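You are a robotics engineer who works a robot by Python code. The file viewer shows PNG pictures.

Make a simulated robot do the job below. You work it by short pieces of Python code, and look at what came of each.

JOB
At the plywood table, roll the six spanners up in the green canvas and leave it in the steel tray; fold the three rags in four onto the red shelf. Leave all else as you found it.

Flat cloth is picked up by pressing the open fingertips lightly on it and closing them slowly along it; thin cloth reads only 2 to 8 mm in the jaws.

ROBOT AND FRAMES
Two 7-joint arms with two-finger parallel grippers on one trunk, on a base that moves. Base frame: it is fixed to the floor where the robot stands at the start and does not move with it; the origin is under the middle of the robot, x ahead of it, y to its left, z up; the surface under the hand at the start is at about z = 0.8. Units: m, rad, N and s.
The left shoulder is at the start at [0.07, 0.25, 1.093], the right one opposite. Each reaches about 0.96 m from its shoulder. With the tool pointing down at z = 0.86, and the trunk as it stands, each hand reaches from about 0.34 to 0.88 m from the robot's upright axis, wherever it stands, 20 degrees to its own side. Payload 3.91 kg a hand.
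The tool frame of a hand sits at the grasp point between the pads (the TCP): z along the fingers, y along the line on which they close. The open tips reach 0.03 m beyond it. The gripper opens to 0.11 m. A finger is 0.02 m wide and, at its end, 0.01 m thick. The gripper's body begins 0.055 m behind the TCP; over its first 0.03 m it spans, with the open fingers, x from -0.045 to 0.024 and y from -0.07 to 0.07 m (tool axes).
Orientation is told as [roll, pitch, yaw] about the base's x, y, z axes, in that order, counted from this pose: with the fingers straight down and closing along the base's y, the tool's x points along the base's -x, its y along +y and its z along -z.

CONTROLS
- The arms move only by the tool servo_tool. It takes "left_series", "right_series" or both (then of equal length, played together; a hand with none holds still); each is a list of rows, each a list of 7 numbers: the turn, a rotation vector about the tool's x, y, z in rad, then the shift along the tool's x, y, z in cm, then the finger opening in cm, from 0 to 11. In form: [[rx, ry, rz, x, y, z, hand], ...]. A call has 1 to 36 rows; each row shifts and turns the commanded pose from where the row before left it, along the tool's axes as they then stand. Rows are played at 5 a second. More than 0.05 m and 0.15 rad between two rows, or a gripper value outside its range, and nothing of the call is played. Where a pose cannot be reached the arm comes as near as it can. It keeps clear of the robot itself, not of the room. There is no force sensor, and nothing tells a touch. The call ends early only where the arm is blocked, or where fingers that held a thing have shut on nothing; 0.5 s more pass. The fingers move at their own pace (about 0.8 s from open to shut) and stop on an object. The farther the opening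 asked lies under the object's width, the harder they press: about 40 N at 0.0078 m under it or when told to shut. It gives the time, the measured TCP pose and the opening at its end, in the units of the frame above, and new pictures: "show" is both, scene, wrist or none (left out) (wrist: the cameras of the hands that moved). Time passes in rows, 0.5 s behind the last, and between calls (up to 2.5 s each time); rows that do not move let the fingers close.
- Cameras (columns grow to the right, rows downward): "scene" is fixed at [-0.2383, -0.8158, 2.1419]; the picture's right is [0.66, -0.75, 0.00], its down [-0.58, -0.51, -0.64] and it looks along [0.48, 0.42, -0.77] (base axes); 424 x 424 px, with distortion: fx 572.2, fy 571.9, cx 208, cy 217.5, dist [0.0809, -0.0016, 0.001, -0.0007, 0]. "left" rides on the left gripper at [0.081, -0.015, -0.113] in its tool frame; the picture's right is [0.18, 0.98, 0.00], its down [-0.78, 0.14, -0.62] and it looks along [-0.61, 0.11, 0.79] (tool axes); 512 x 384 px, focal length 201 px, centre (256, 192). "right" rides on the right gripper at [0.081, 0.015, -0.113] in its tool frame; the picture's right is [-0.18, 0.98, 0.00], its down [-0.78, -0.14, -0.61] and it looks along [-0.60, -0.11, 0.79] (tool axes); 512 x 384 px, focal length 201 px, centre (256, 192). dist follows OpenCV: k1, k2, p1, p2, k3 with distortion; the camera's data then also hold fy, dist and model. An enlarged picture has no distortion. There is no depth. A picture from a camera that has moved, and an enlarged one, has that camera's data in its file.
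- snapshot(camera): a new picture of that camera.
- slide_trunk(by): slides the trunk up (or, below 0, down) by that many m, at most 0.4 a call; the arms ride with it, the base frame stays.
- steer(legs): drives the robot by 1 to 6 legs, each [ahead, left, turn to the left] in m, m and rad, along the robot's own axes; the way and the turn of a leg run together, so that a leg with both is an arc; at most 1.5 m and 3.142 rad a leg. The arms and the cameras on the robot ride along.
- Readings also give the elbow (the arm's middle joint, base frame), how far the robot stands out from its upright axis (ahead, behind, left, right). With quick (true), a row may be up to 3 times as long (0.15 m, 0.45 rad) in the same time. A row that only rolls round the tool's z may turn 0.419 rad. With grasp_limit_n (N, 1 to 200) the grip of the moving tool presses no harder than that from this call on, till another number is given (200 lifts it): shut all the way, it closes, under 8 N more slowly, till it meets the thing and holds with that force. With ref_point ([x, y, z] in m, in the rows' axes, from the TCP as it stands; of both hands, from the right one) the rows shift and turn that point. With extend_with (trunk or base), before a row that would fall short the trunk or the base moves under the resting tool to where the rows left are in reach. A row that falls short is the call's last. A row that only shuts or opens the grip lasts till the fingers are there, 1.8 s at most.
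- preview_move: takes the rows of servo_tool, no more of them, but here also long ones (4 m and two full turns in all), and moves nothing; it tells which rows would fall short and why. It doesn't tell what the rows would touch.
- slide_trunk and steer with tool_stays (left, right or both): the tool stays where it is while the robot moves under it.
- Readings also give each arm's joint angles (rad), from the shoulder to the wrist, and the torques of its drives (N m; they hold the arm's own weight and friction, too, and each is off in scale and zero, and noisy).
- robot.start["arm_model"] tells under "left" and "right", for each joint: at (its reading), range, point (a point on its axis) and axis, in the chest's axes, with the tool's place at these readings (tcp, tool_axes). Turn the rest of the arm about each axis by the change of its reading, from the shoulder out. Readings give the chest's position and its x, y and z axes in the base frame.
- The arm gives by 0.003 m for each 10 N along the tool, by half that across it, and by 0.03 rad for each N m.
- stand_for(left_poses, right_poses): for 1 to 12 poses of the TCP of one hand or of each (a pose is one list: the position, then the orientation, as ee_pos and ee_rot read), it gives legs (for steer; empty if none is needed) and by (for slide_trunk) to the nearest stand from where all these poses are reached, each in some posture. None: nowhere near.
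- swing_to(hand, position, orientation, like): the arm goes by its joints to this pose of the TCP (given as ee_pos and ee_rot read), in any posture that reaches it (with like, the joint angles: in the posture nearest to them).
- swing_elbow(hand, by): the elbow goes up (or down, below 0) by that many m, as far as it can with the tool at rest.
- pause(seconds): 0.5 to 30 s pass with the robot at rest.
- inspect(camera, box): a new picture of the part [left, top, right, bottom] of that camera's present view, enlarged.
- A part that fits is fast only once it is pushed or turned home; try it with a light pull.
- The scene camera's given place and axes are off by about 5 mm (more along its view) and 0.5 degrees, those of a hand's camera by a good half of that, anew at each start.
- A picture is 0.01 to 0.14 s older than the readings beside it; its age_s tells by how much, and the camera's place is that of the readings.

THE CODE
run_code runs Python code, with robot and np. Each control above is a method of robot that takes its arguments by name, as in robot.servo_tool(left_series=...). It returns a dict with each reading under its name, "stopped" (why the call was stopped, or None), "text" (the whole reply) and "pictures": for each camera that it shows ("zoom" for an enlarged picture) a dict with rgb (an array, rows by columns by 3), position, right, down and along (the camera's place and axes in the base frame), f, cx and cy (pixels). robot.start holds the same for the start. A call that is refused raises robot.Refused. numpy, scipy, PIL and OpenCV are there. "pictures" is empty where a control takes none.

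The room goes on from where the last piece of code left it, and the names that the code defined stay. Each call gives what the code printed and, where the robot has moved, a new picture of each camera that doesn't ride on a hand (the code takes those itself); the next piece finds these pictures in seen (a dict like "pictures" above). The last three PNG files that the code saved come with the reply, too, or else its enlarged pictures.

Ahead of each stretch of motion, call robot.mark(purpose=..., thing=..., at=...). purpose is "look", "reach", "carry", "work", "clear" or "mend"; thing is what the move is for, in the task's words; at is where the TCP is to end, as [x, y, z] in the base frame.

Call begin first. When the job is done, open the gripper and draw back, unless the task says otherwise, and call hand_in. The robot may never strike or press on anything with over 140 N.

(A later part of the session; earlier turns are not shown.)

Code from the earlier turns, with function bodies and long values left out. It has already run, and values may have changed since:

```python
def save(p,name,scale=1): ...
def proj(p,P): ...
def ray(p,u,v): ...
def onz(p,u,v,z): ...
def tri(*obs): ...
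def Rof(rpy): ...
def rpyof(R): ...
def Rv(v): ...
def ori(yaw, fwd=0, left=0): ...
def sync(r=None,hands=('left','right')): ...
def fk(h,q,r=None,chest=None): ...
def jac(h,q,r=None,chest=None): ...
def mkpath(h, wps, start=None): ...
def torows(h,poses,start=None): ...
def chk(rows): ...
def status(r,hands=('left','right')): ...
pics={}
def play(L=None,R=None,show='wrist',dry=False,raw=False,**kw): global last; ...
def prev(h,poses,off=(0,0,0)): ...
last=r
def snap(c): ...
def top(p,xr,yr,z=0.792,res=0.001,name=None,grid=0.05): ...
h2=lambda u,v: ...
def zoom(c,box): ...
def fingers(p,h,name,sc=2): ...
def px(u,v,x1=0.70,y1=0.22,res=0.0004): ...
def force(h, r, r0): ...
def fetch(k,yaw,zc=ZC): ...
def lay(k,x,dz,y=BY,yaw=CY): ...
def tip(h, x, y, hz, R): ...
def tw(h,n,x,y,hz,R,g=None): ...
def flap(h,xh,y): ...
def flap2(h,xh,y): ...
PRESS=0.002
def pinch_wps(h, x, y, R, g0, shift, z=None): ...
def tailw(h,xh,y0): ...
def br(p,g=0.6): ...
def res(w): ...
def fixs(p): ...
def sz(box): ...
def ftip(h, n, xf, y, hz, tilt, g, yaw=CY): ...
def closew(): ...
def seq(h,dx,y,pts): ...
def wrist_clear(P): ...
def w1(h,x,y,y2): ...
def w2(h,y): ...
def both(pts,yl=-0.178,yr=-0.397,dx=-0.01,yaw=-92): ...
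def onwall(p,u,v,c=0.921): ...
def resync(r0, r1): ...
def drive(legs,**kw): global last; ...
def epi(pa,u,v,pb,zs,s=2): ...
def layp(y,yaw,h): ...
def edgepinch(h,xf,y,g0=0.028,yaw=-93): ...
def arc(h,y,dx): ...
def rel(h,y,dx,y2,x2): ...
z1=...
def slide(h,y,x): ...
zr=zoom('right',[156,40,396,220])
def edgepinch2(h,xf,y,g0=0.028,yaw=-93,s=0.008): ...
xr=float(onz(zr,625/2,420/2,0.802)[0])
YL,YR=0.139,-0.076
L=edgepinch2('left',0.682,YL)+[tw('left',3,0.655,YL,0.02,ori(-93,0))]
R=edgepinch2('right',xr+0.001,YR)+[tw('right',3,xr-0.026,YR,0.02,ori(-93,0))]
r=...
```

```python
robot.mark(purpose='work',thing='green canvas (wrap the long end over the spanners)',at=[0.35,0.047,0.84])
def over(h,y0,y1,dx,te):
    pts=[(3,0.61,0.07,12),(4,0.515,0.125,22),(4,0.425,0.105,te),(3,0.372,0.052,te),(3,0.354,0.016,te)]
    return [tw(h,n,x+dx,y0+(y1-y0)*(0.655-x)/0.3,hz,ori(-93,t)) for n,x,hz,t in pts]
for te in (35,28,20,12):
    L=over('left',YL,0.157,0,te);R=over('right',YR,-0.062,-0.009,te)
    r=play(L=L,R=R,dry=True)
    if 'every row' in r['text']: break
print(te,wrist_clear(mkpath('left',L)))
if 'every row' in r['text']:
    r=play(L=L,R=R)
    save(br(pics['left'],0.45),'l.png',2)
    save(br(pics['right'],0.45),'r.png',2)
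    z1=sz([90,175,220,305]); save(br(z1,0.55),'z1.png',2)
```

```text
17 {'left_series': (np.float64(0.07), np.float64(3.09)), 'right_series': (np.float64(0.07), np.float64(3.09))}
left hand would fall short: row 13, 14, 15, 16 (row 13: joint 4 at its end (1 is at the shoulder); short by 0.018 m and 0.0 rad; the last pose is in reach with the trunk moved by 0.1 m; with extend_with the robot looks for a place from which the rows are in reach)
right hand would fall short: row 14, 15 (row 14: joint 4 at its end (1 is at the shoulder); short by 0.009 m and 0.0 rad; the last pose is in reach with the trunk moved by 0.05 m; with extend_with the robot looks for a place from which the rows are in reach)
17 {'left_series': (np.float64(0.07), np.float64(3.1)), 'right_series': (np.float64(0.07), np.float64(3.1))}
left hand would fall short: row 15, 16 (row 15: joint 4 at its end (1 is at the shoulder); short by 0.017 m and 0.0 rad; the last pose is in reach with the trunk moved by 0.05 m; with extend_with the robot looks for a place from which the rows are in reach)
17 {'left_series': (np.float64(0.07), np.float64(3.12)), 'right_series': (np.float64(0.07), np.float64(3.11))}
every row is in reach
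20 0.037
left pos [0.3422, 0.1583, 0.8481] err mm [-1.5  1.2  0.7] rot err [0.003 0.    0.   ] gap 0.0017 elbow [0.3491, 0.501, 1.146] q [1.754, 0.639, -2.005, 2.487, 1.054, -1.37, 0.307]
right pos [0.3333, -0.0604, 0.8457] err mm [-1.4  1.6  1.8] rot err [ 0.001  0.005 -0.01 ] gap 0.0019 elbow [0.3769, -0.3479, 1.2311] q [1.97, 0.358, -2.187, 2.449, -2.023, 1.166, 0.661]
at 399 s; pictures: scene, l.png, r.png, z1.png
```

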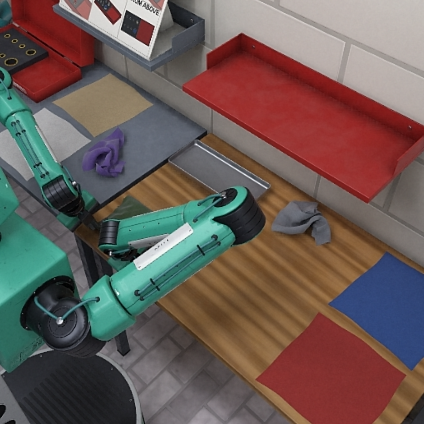

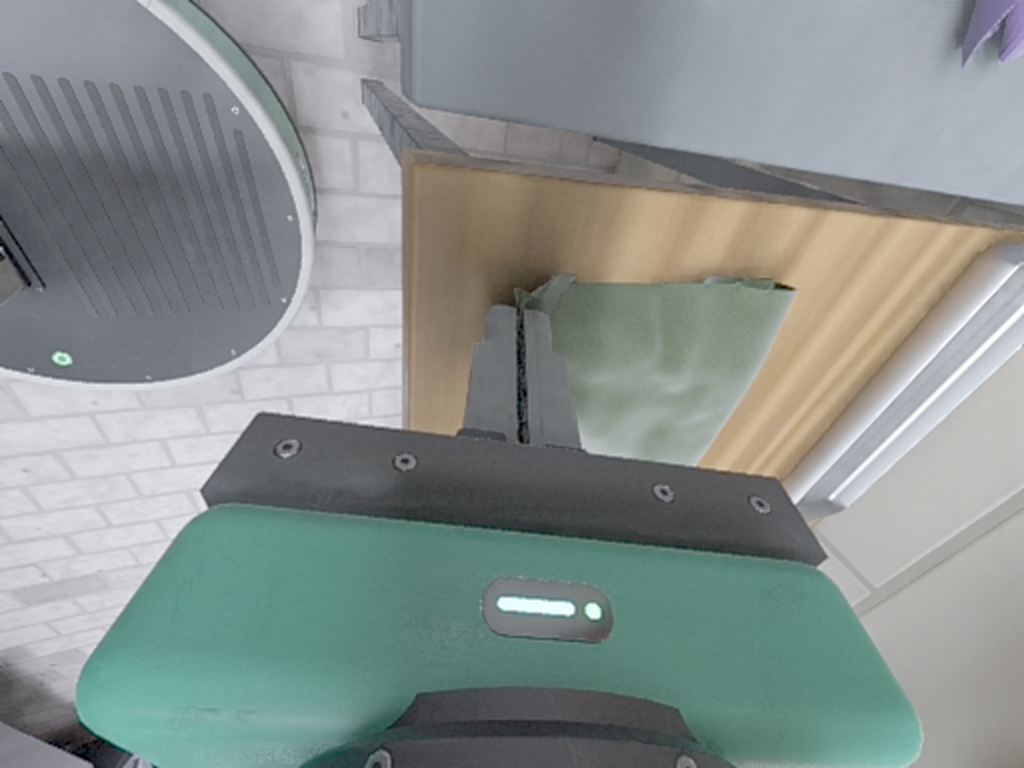

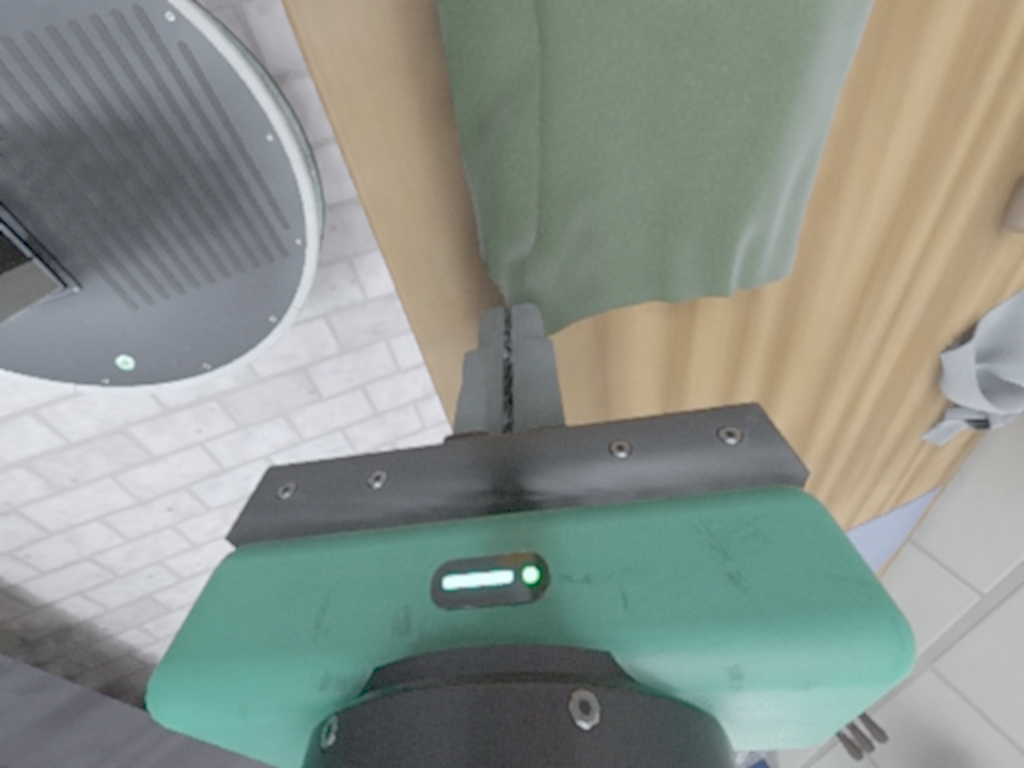

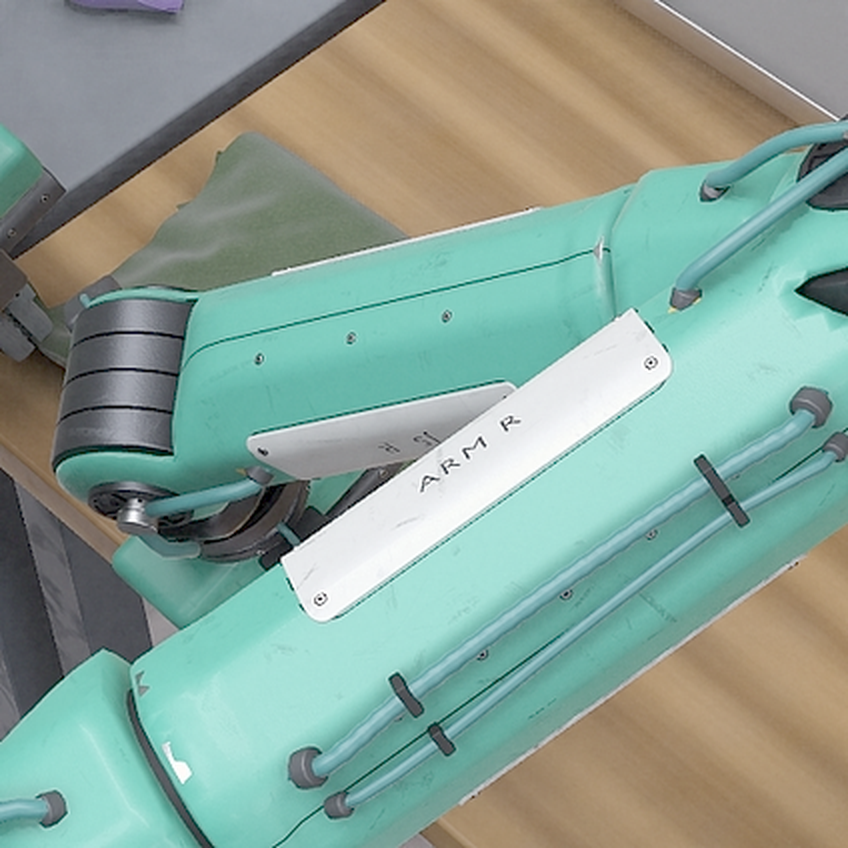

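```python
save(br(zoom('left',[330,115,410,175]),0.45),'l.png',2)
top(br(pics['left'],0.45),(0.32,0.58),(0.02,0.22),z=0.812,res=0.0003,name='t.png',grid=0.02)
top(br(pics['right'],0.45),(0.32,0.58),(-0.13,0.07),z=0.812,res=0.0003,name='t2.png',grid=0.02)
print(tri((pics['left'],397,145),(z1,125,66)))
```

```text
(array([0.50926367, 0.16941397, 0.8214684 ]), [0.0012656939531839816, 0.0012656939531837464])
at 399 s; pictures: l.png, t.png, t2.png
```

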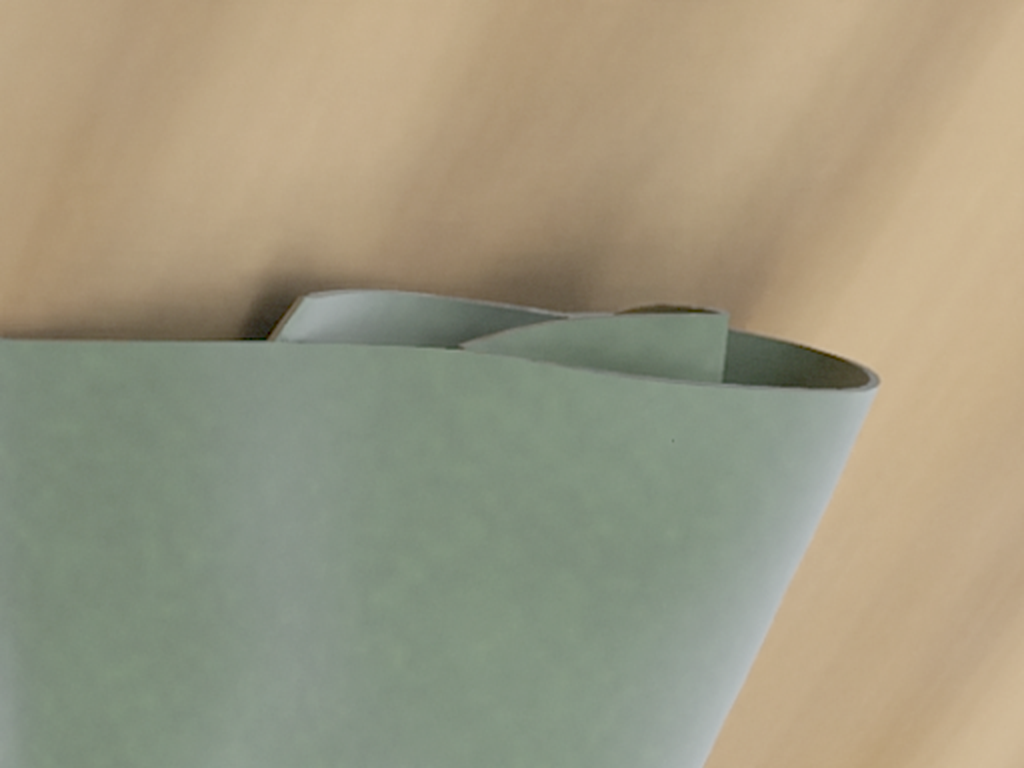

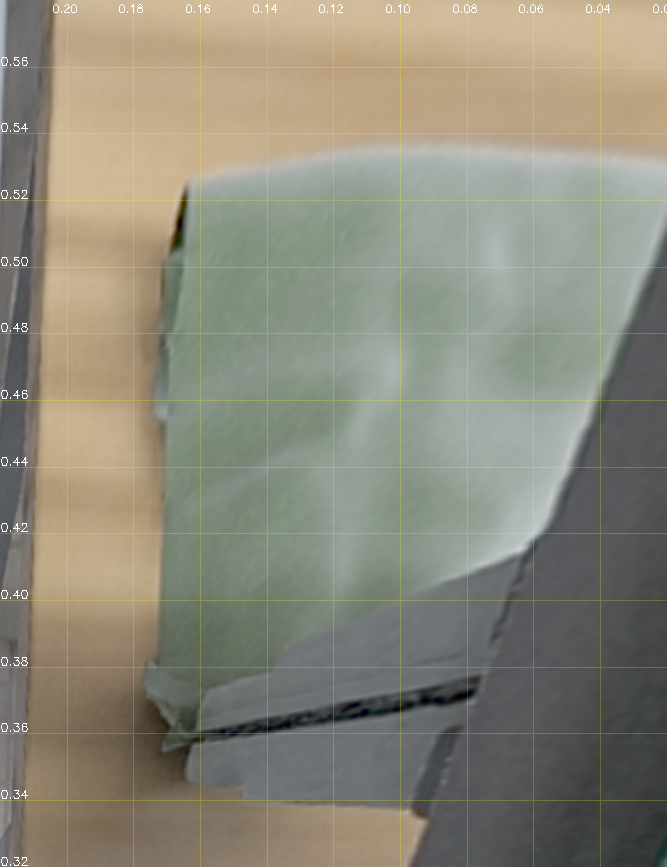

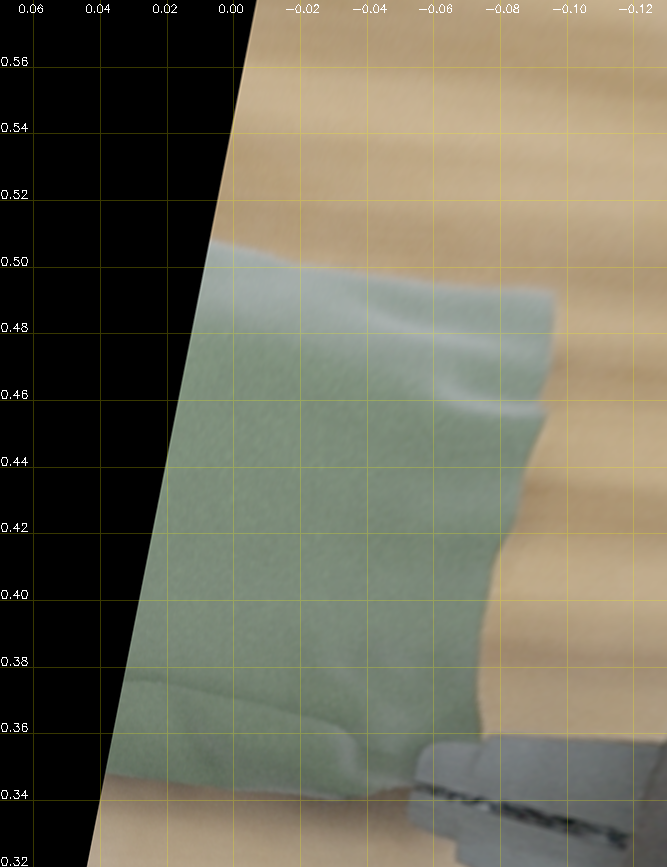

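```python
def rel2(h,y,dx,y2,x2):
    return [tw(h,2,0.348+dx,y,0.006,ori(-93,14)),tw(h,2,0.342+dx,y,0.004,ori(-93,6),0.016),tw(h,3,0.312+dx,y,0.0035,ori(-93,-3),0.02),tw(h,3,0.33+dx,y,0.045,ori(-93,-3),0.028),tw(h,5,x2,y2,0.055,ori(-93,0),0.036)]
L=rel2('left',0.150,0,0.157,0.445);R=rel2('right',-0.069,-0.007,-0.076,0.435)
r=play(L=L,R=R,dry=True)
if 'every row' in r['text']:
    r=play(L=L,R=R)
    save(br(pics['left'],0.45),'l.png',2)
    save(br(pics['right'],0.45),'r.png',2)
    z1=sz([90,175,220,305]); save(br(z1,0.55),'z1.png',2)
```

```text
15 {'left_series': (np.float64(0.07), np.float64(3.16)), 'right_series': (np.float64(0.07), np.float64(3.07))}
every row is in reach
left pos [0.444, 0.1576, 0.8893] err mm [-1.   0.6  1.1] rot err [ 0.001  0.003 -0.004] gap 0.037 elbow [0.3429, 0.5048, 1.1631] q [1.803, 0.653, -1.876, 2.046, 1.662, -1.346, -0.274]
right pos [0.4342, -0.076, 0.8855] err mm [-0.8  0.   0.8] rot err [ 0.     0.005 -0.011] gap 0.0349 elbow [0.352, -0.4049, 1.2299] q [1.993, 0.513, -2.105, 2.051, -1.367, 1.134, -0.115]
at 403 s; pictures: scene, l.png, r.png, z1.png
```

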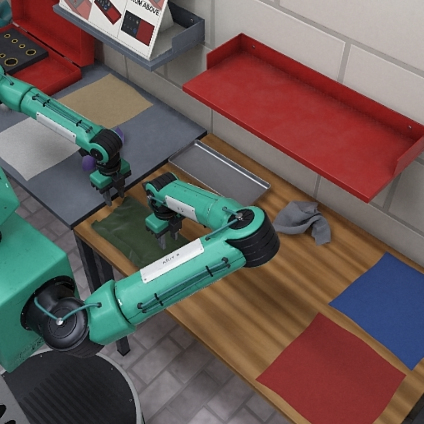

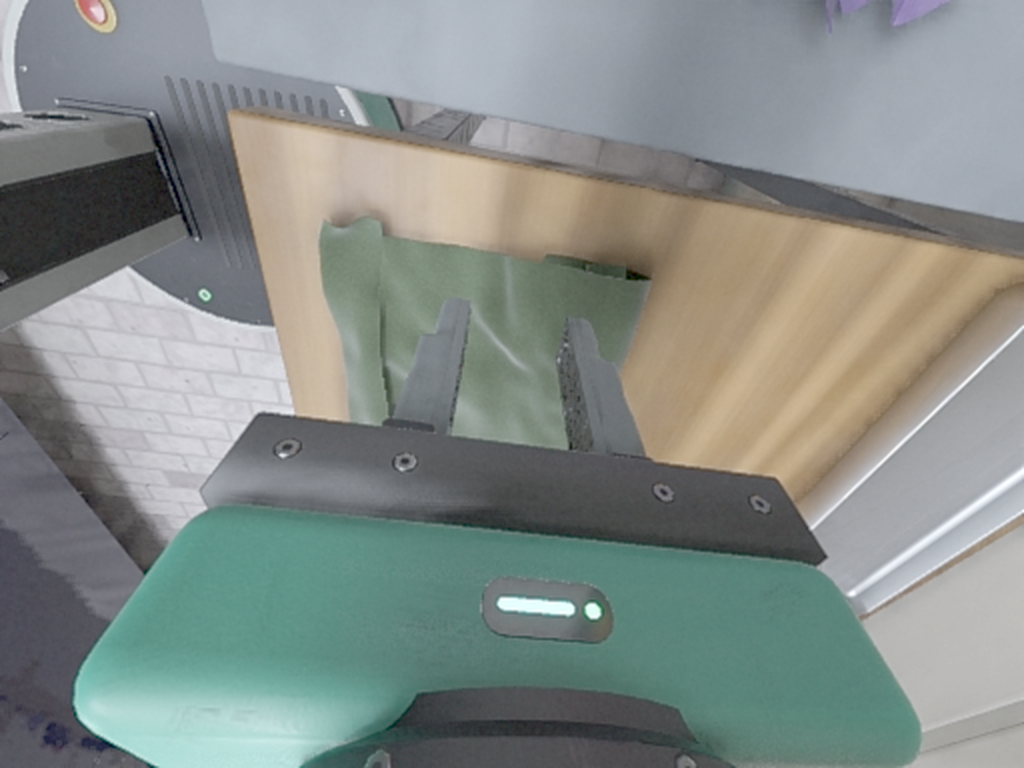

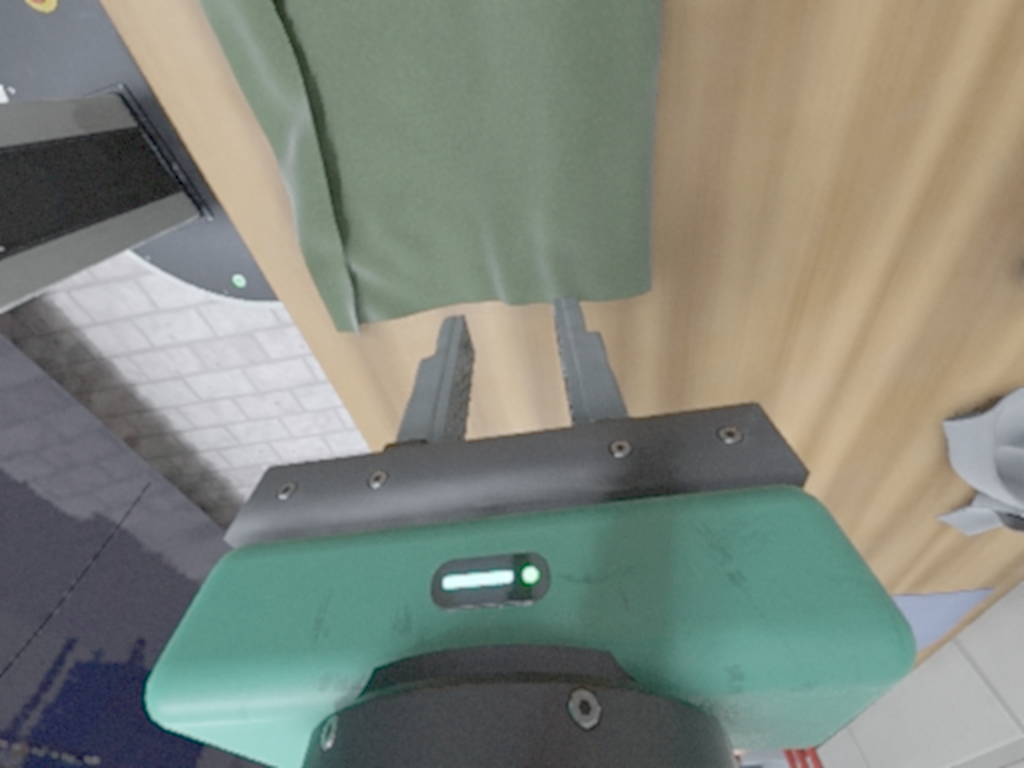

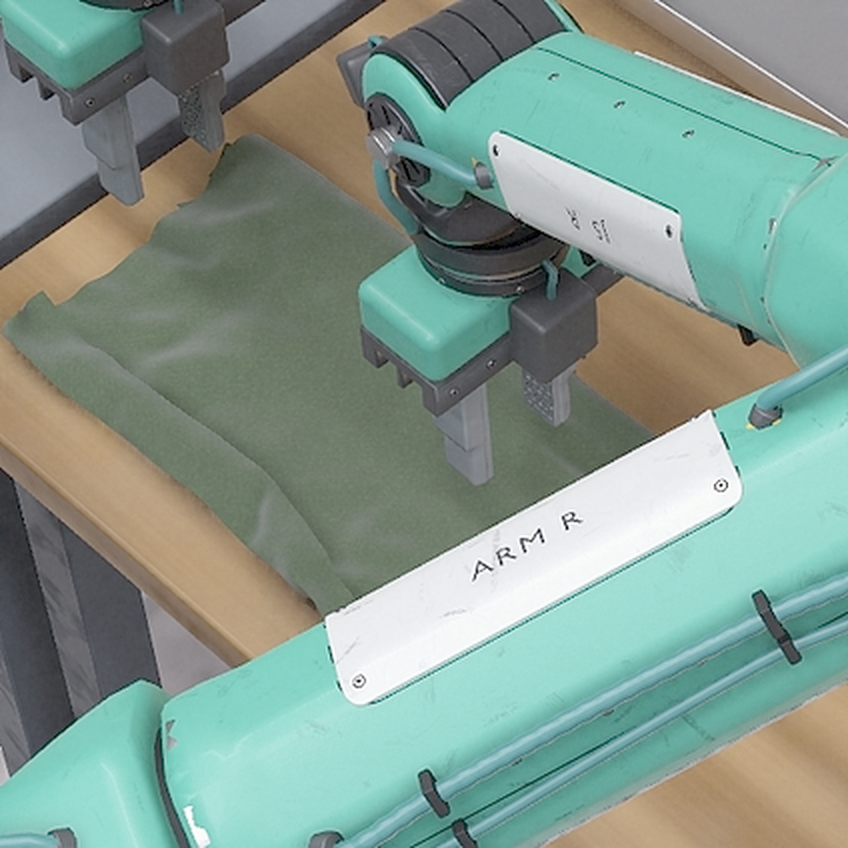

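```python
robot.mark(purpose='work',thing='green canvas (stroke the hem open)',at=[0.31,0.045,0.835])
def stroke(h,y,dx,y2,x2):
    R_=ori(-93,-3)
    return [tw(h,3,0.408+dx,y,0.012,R_,0.014),tw(h,2,0.394+dx,y,0.0024,R_,0.013),tw(h,6,0.312+dx,y,0.0022,R_,0.013),tw(h,3,0.325+dx,y,0.045,R_,0.02),tw(h,5,x2,y2,0.055,ori(-93,0),0.036)]
L=stroke('left',0.128,0,0.157,0.445);R=stroke('right',-0.04,-0.009,-0.076,0.435)
r=play(L=L,R=R,dry=True)
if 'every row' in r['text']:
    r=play(L=L,R=R)
    save(br(pics['left'],0.45),'l.png',2)
    save(br(pics['right'],0.45),'r.png',2)
    z1=sz([80,175,210,305]); save(br(z1,0.55),'z1.png',2)
```

```text
19 {'left_series': (np.float64(0.017), np.float64(3.53)), 'right_series': (np.float64(0.017), np.float64(3.56))}
every row is in reach
left pos [0.4432, 0.1576, 0.8899] err mm [-1.8  0.6  1.7] rot err [ 0.     0.    -0.004] gap 0.0359 elbow [0.3419, 0.5051, 1.165] q [1.806, 0.654, -1.88, 2.049, 1.662, -1.34, -0.274]
right pos [0.4334, -0.0765, 0.8863] err mm [-1.6 -0.5  1.6] rot err [ 0.003  0.005 -0.009] gap 0.0361 elbow [0.351, -0.4049, 1.2331] q [2.0, 0.513, -2.112, 2.053, -1.361, 1.124, -0.12]
at 407 s; pictures: scene, l.png, r.png, z1.png
```

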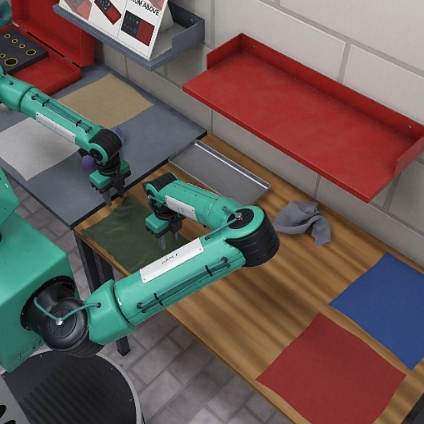

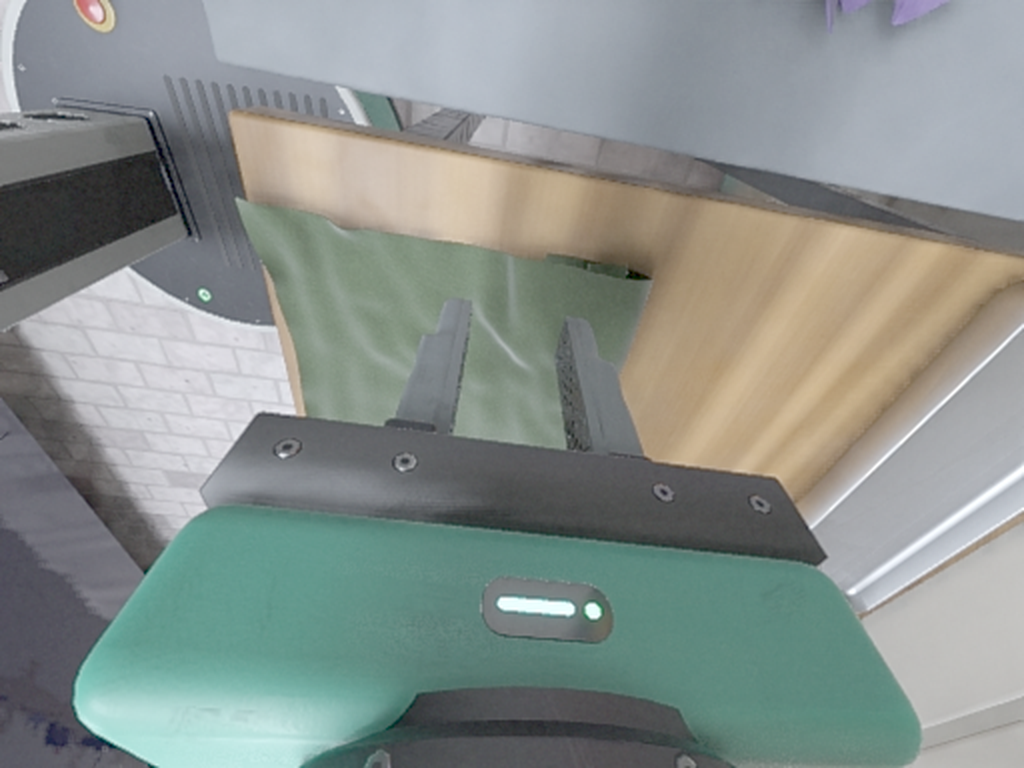

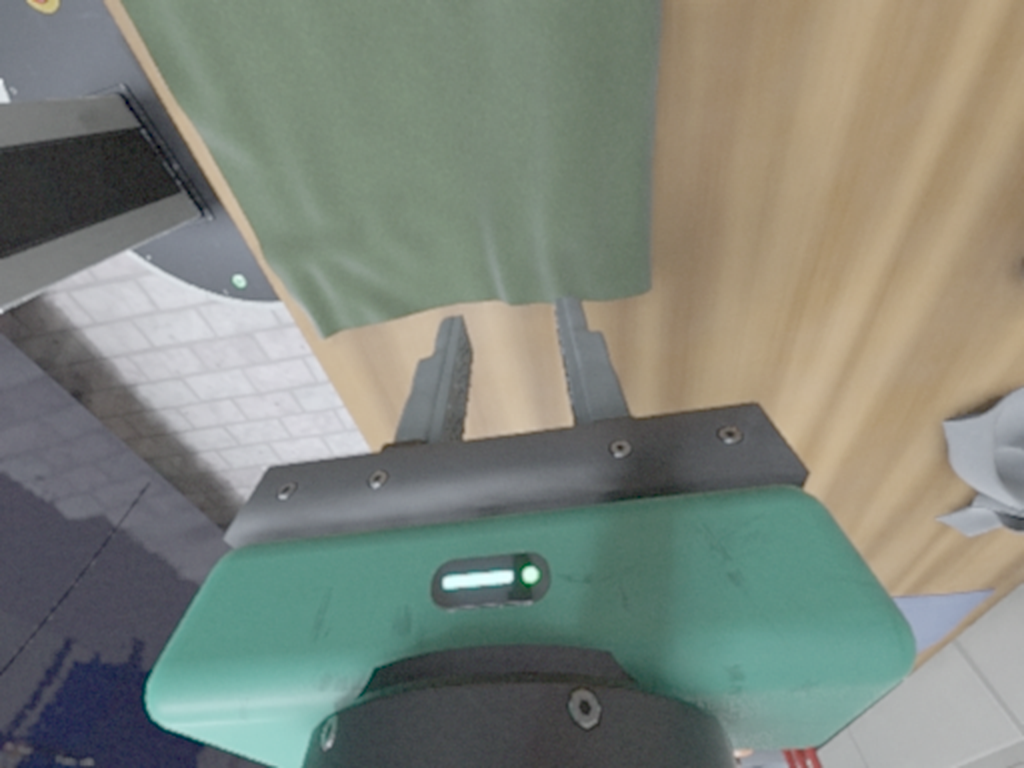

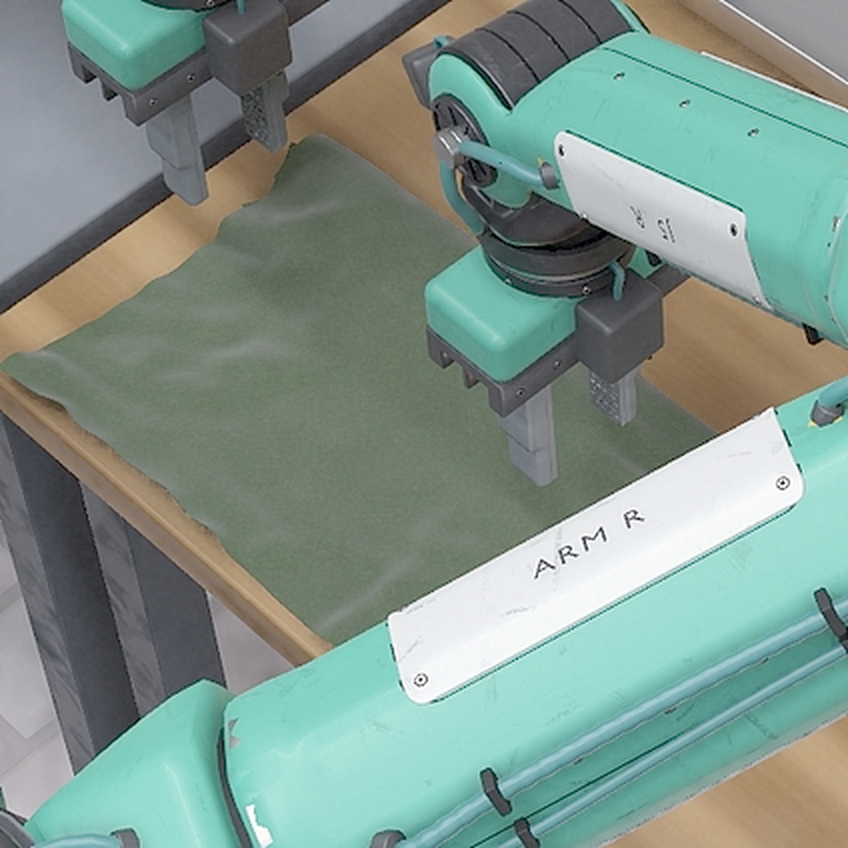

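```python
zl=zoom('left',[255,110,335,170]);save(br(zl,0.45),'l.png',2)
top(br(pics['left'],0.45),(0.40,0.54),(0.08,0.20),z=0.806,res=0.0002,name='t.png',grid=0.01)
top(br(pics['right'],0.45),(0.38,0.52),(-0.12,0.0),z=0.812,res=0.0002,name='t2.png',grid=0.01)
```

```text
at 407 s; pictures: l.png, t.png, t2.png
```

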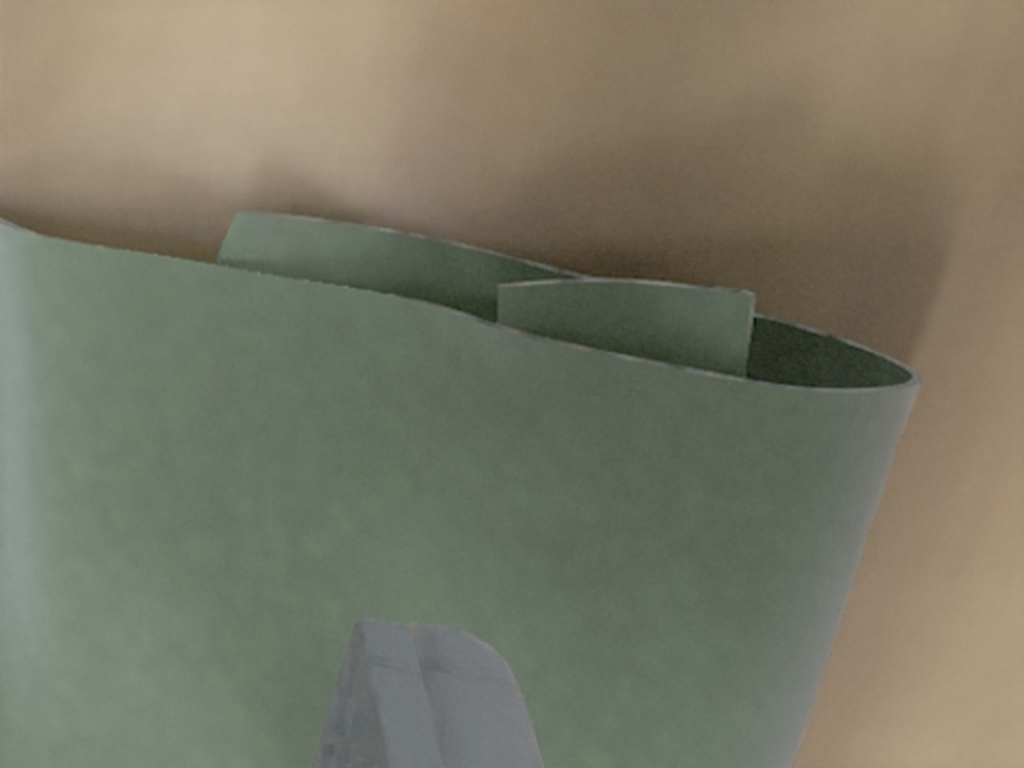

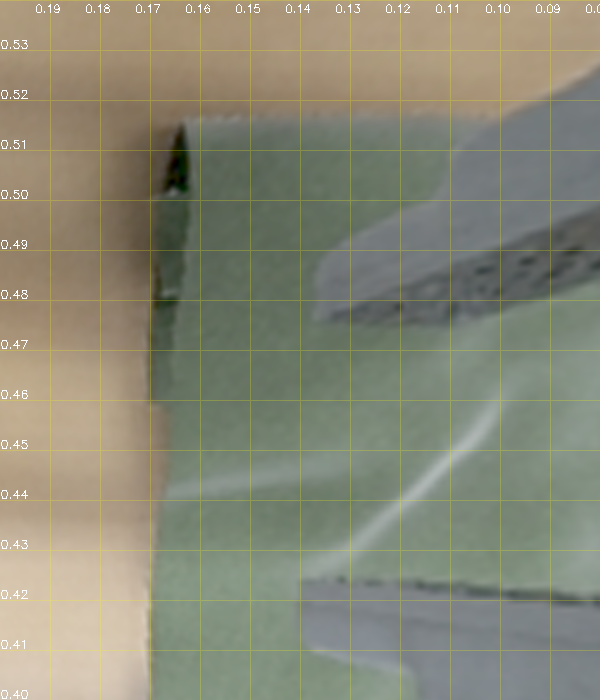

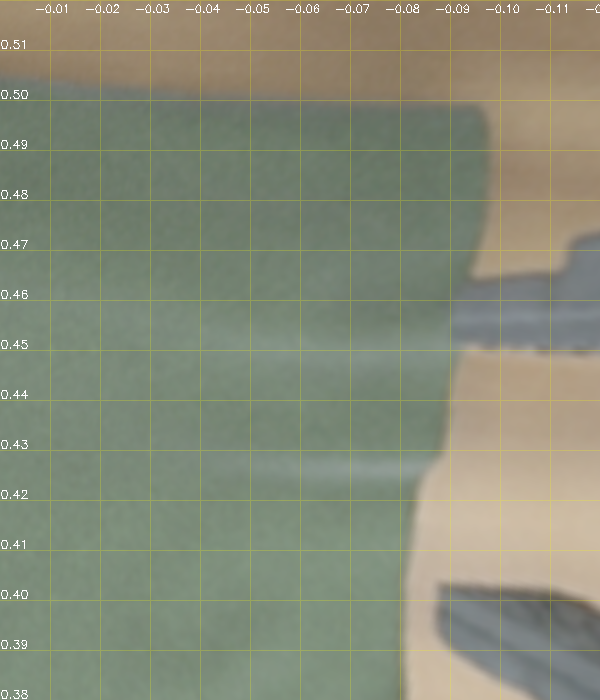

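```python
robot.mark(purpose='reach',thing='green canvas (rear fold of the roll)',at=[0.467,0.043,0.831])
def foldpinch(h,xf,y,g0=0.03,yaw=-93):
    return [ftip(h,3,xf,y,0.016,0,g0,yaw),ftip(h,2,xf,y,-0.001,0,g0,yaw),ftip(h,4,xf-0.002,y,-0.0015,0,0.012,yaw),ftip(h,2,xf-0.003,y,-0.0015,0,0.0,yaw),(1,None,None,None)]
YL,YR=0.160,-0.075
L=foldpinch('left',0.474,YL)+[tw('left',4,0.478,YL,0.03,ori(-93,-8))]
R=foldpinch('right',0.464,YR)+[tw('right',4,0.468,YR,0.03,ori(-93,-8))]
r0=last
r=play(L=L,R=R)
print(force('left',r,r0),force('right',r,r0))
save(br(zoom('left',[176,90,356,225]),0.45),'l.png',2)
save(br(pics['right'],0.45),'r.png',2)
z1=sz([100,175,210,285]); save(br(z1,0.55),'z1.png',2)
```

```text
left pos [0.4812, 0.16, 0.8637] err mm [-1.   0.   0.8] rot err [ 0.004 -0.002 -0.004] gap 0.0017 elbow [0.358, 0.4888, 1.1421] q [1.73, 0.606, -1.878, 1.847, 1.765, -1.381, -0.442]
right pos [0.4714, -0.0751, 0.8613] err mm [-0.8 -0.1  1.9] rot err [ 0.005  0.006 -0.012] gap 0.0025 elbow [0.37, -0.3922, 1.2] q [1.892, 0.48, -2.093, 1.847, -1.229, 1.192, -0.311]
[-0.7  0.3  6. ] [-1.  -1.9  3.6]
at 411 s; pictures: scene, l.png, r.png, z1.png
```

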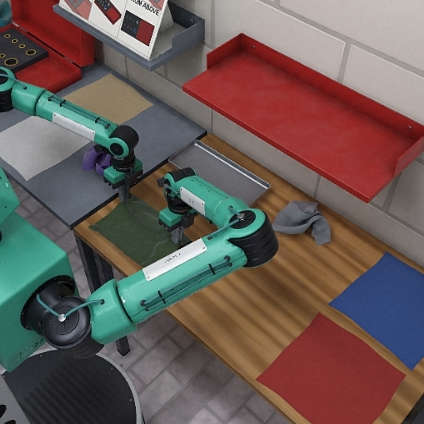

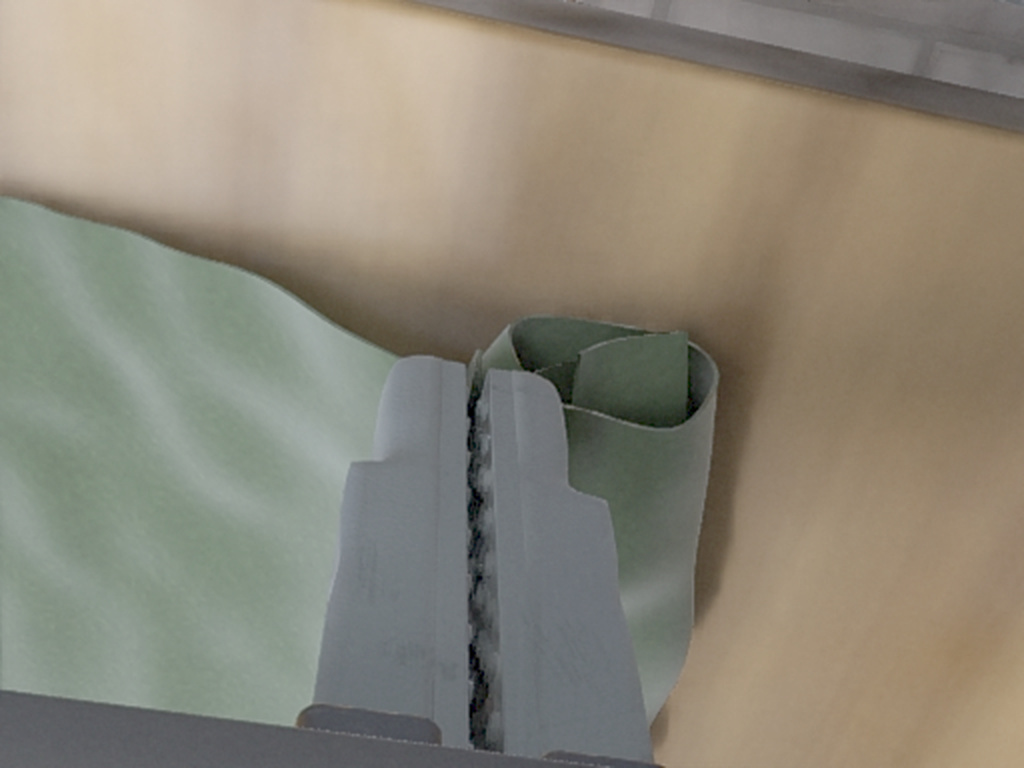

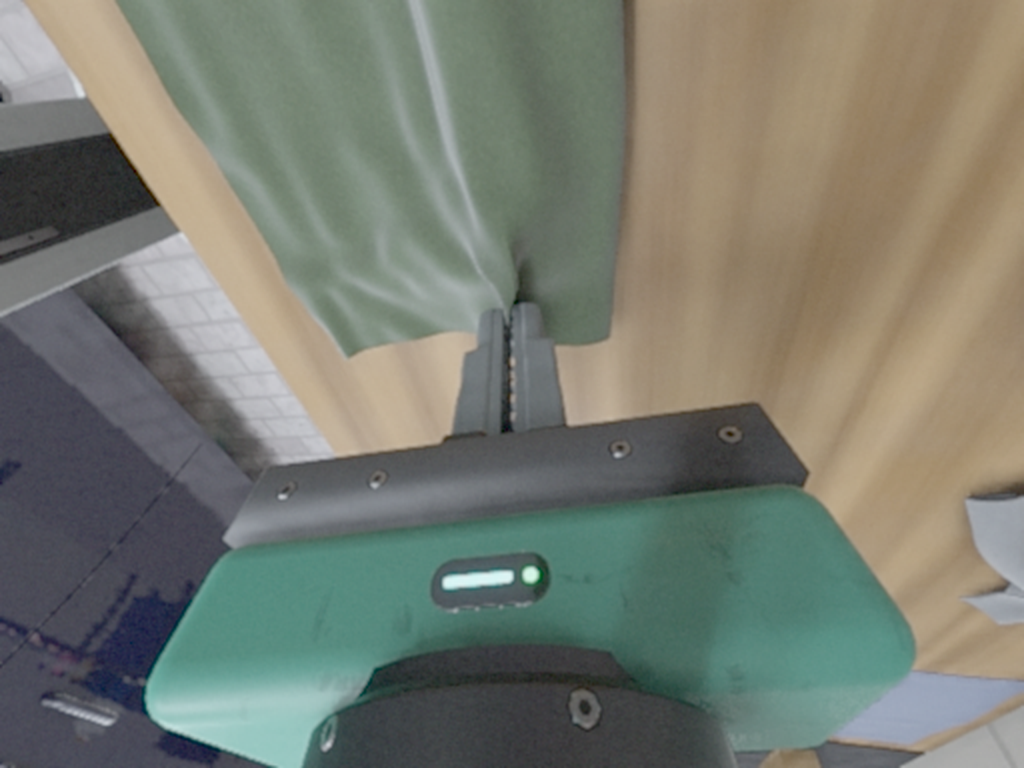

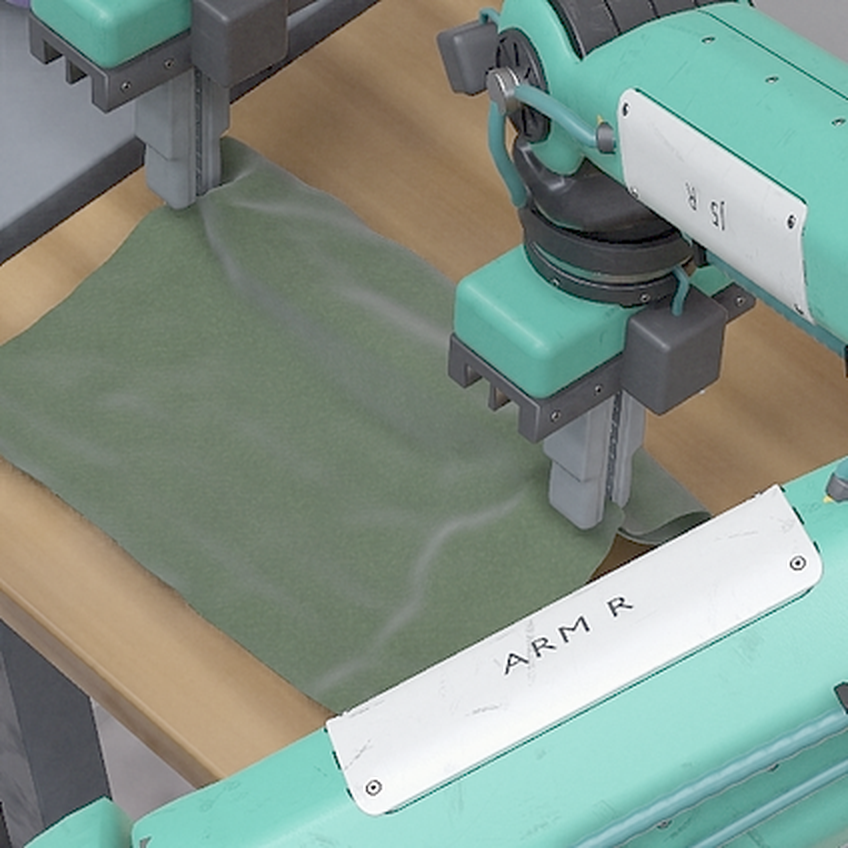

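```python
save(br(zoom('left',[245,135,310,184]),0.4),'l.png',2)
z2=sz([168,228,196,256]); save(br(z2,0.4),'z2.png',2)
```

```text
at 411 s; pictures: l.png, z2.png
```

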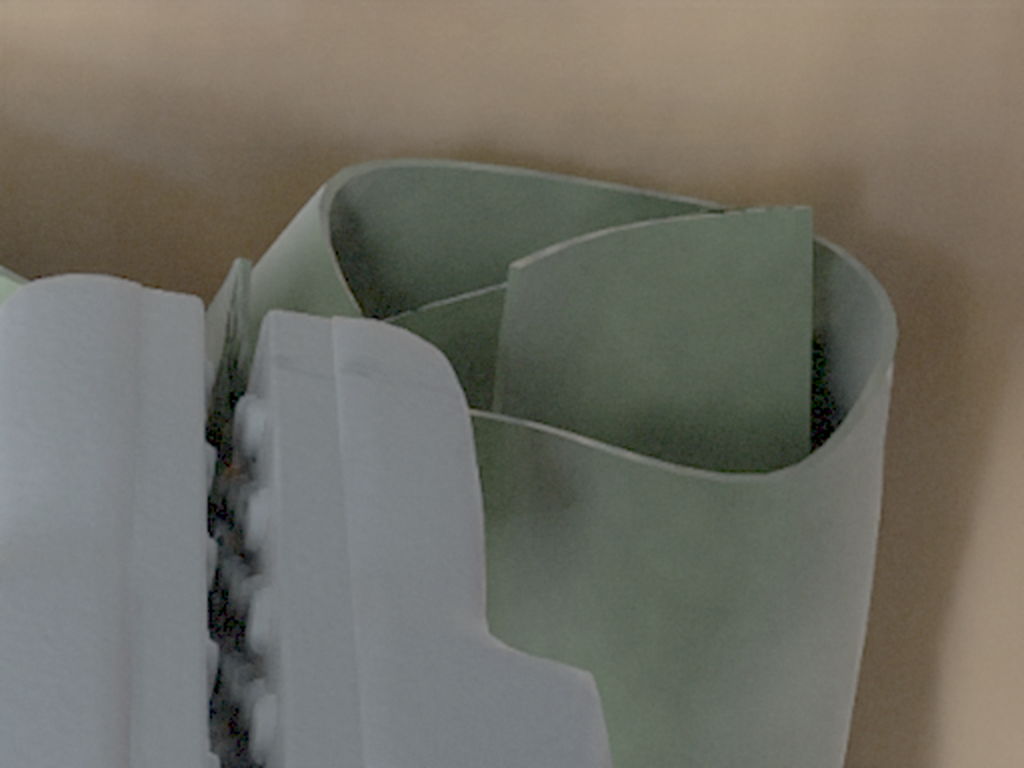

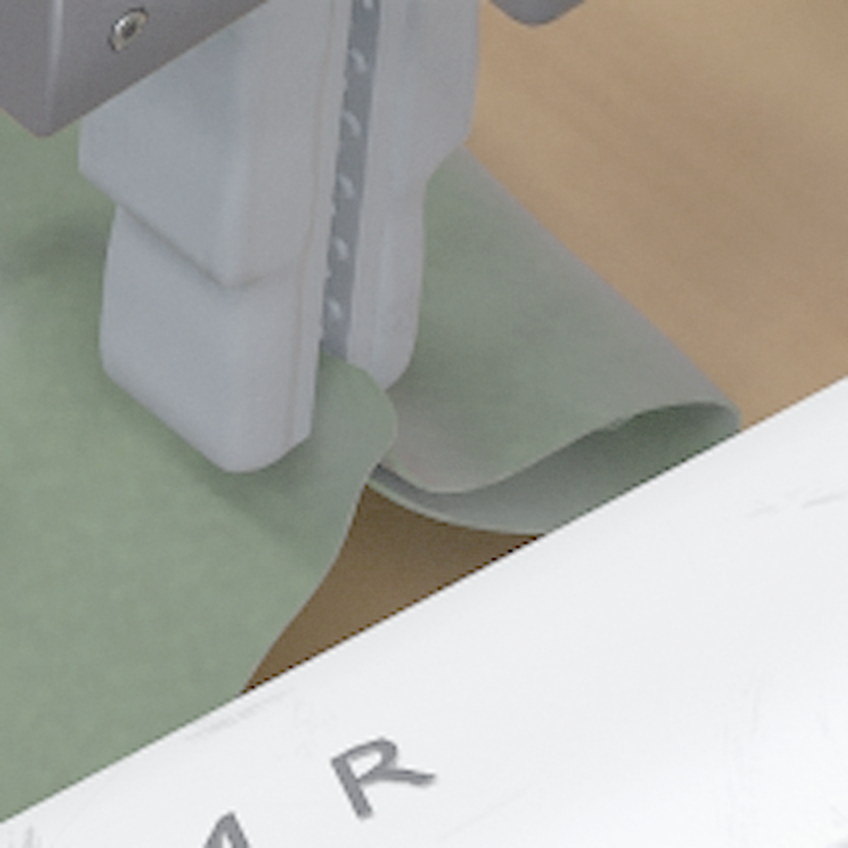

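```python
zl=zoom('left',[245,135,310,184])
def ony(p,u,v,y):
    d=ray(p,u,v);return p['position']+d*(y-p['position'][1])/d[1]
for nm,(u,v) in dict(bot=(420,160),rear=(328,200),wall=(362,315),F0=(385,322),F1=(505,285),front=(895,350),top=(750,478),top2=(470,412),ridge=(240,262),tipF=(300,315)).items():
    print(nm,ony(zl,u/2,v/2,0.169).round(4))
```

```text
bot [0.4872 0.169  0.8142]
rear [0.4827 0.169  0.8212]
wall [0.4857 0.169  0.8337]
F0 [0.4869 0.169  0.8341]
F1 [0.4926 0.169  0.8276]
front [0.5129 0.169  0.8271]
top [0.5052 0.169  0.8434]
top2 [0.4916 0.169  0.8418]
ridge [0.4791 0.169  0.8303]
tipF [0.4826 0.169  0.8349]
at 411 s; pictures: 477_zoom.png
```

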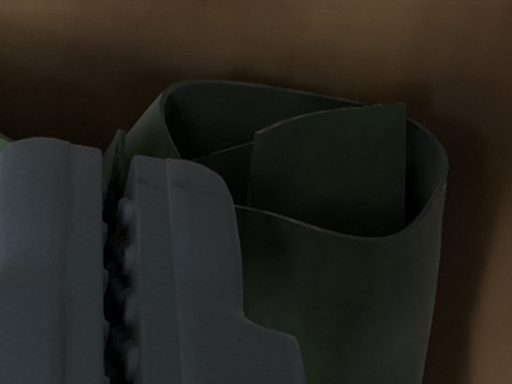

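```python
robot.mark(purpose='work',thing='green canvas (roll one half turn)',at=[0.56,0.043,0.84])
L=[tw('left',3,0.492,YL+0.002,0.047,ori(-93,-12))]
R=[tw('right',3,0.482,YR-0.002,0.047,ori(-93,-12))]
r=play(L=L,R=R)
zl=zoom('left',[230,125,320,193]);save(br(zl,0.4),'l.png',2)
z1=sz([110,175,210,275]); save(br(z1,0.5),'z1.png',2)
save(br(pics['right'],0.45),'r.png',2)
```

```text
left pos [0.4975, 0.1619, 0.8804] err mm [-0.7 -0.1  0.9] rot err [-0.001  0.001 -0.003] gap 0.0017 elbow [0.3612, 0.482, 1.1437] q [1.73, 0.586, -1.848, 1.752, 1.857, -1.452, -0.522]
right pos [0.487, -0.0771, 0.8775] err mm [-1.2 -0.1  1.5] rot err [ 0.004  0.002 -0.015] gap 0.0025 elbow [0.3709, -0.39, 1.1979] q [1.885, 0.475, -2.059, 1.763, -1.141, 1.272, -0.396]
at 412 s; pictures: scene, l.png, z1.png, r.png
```

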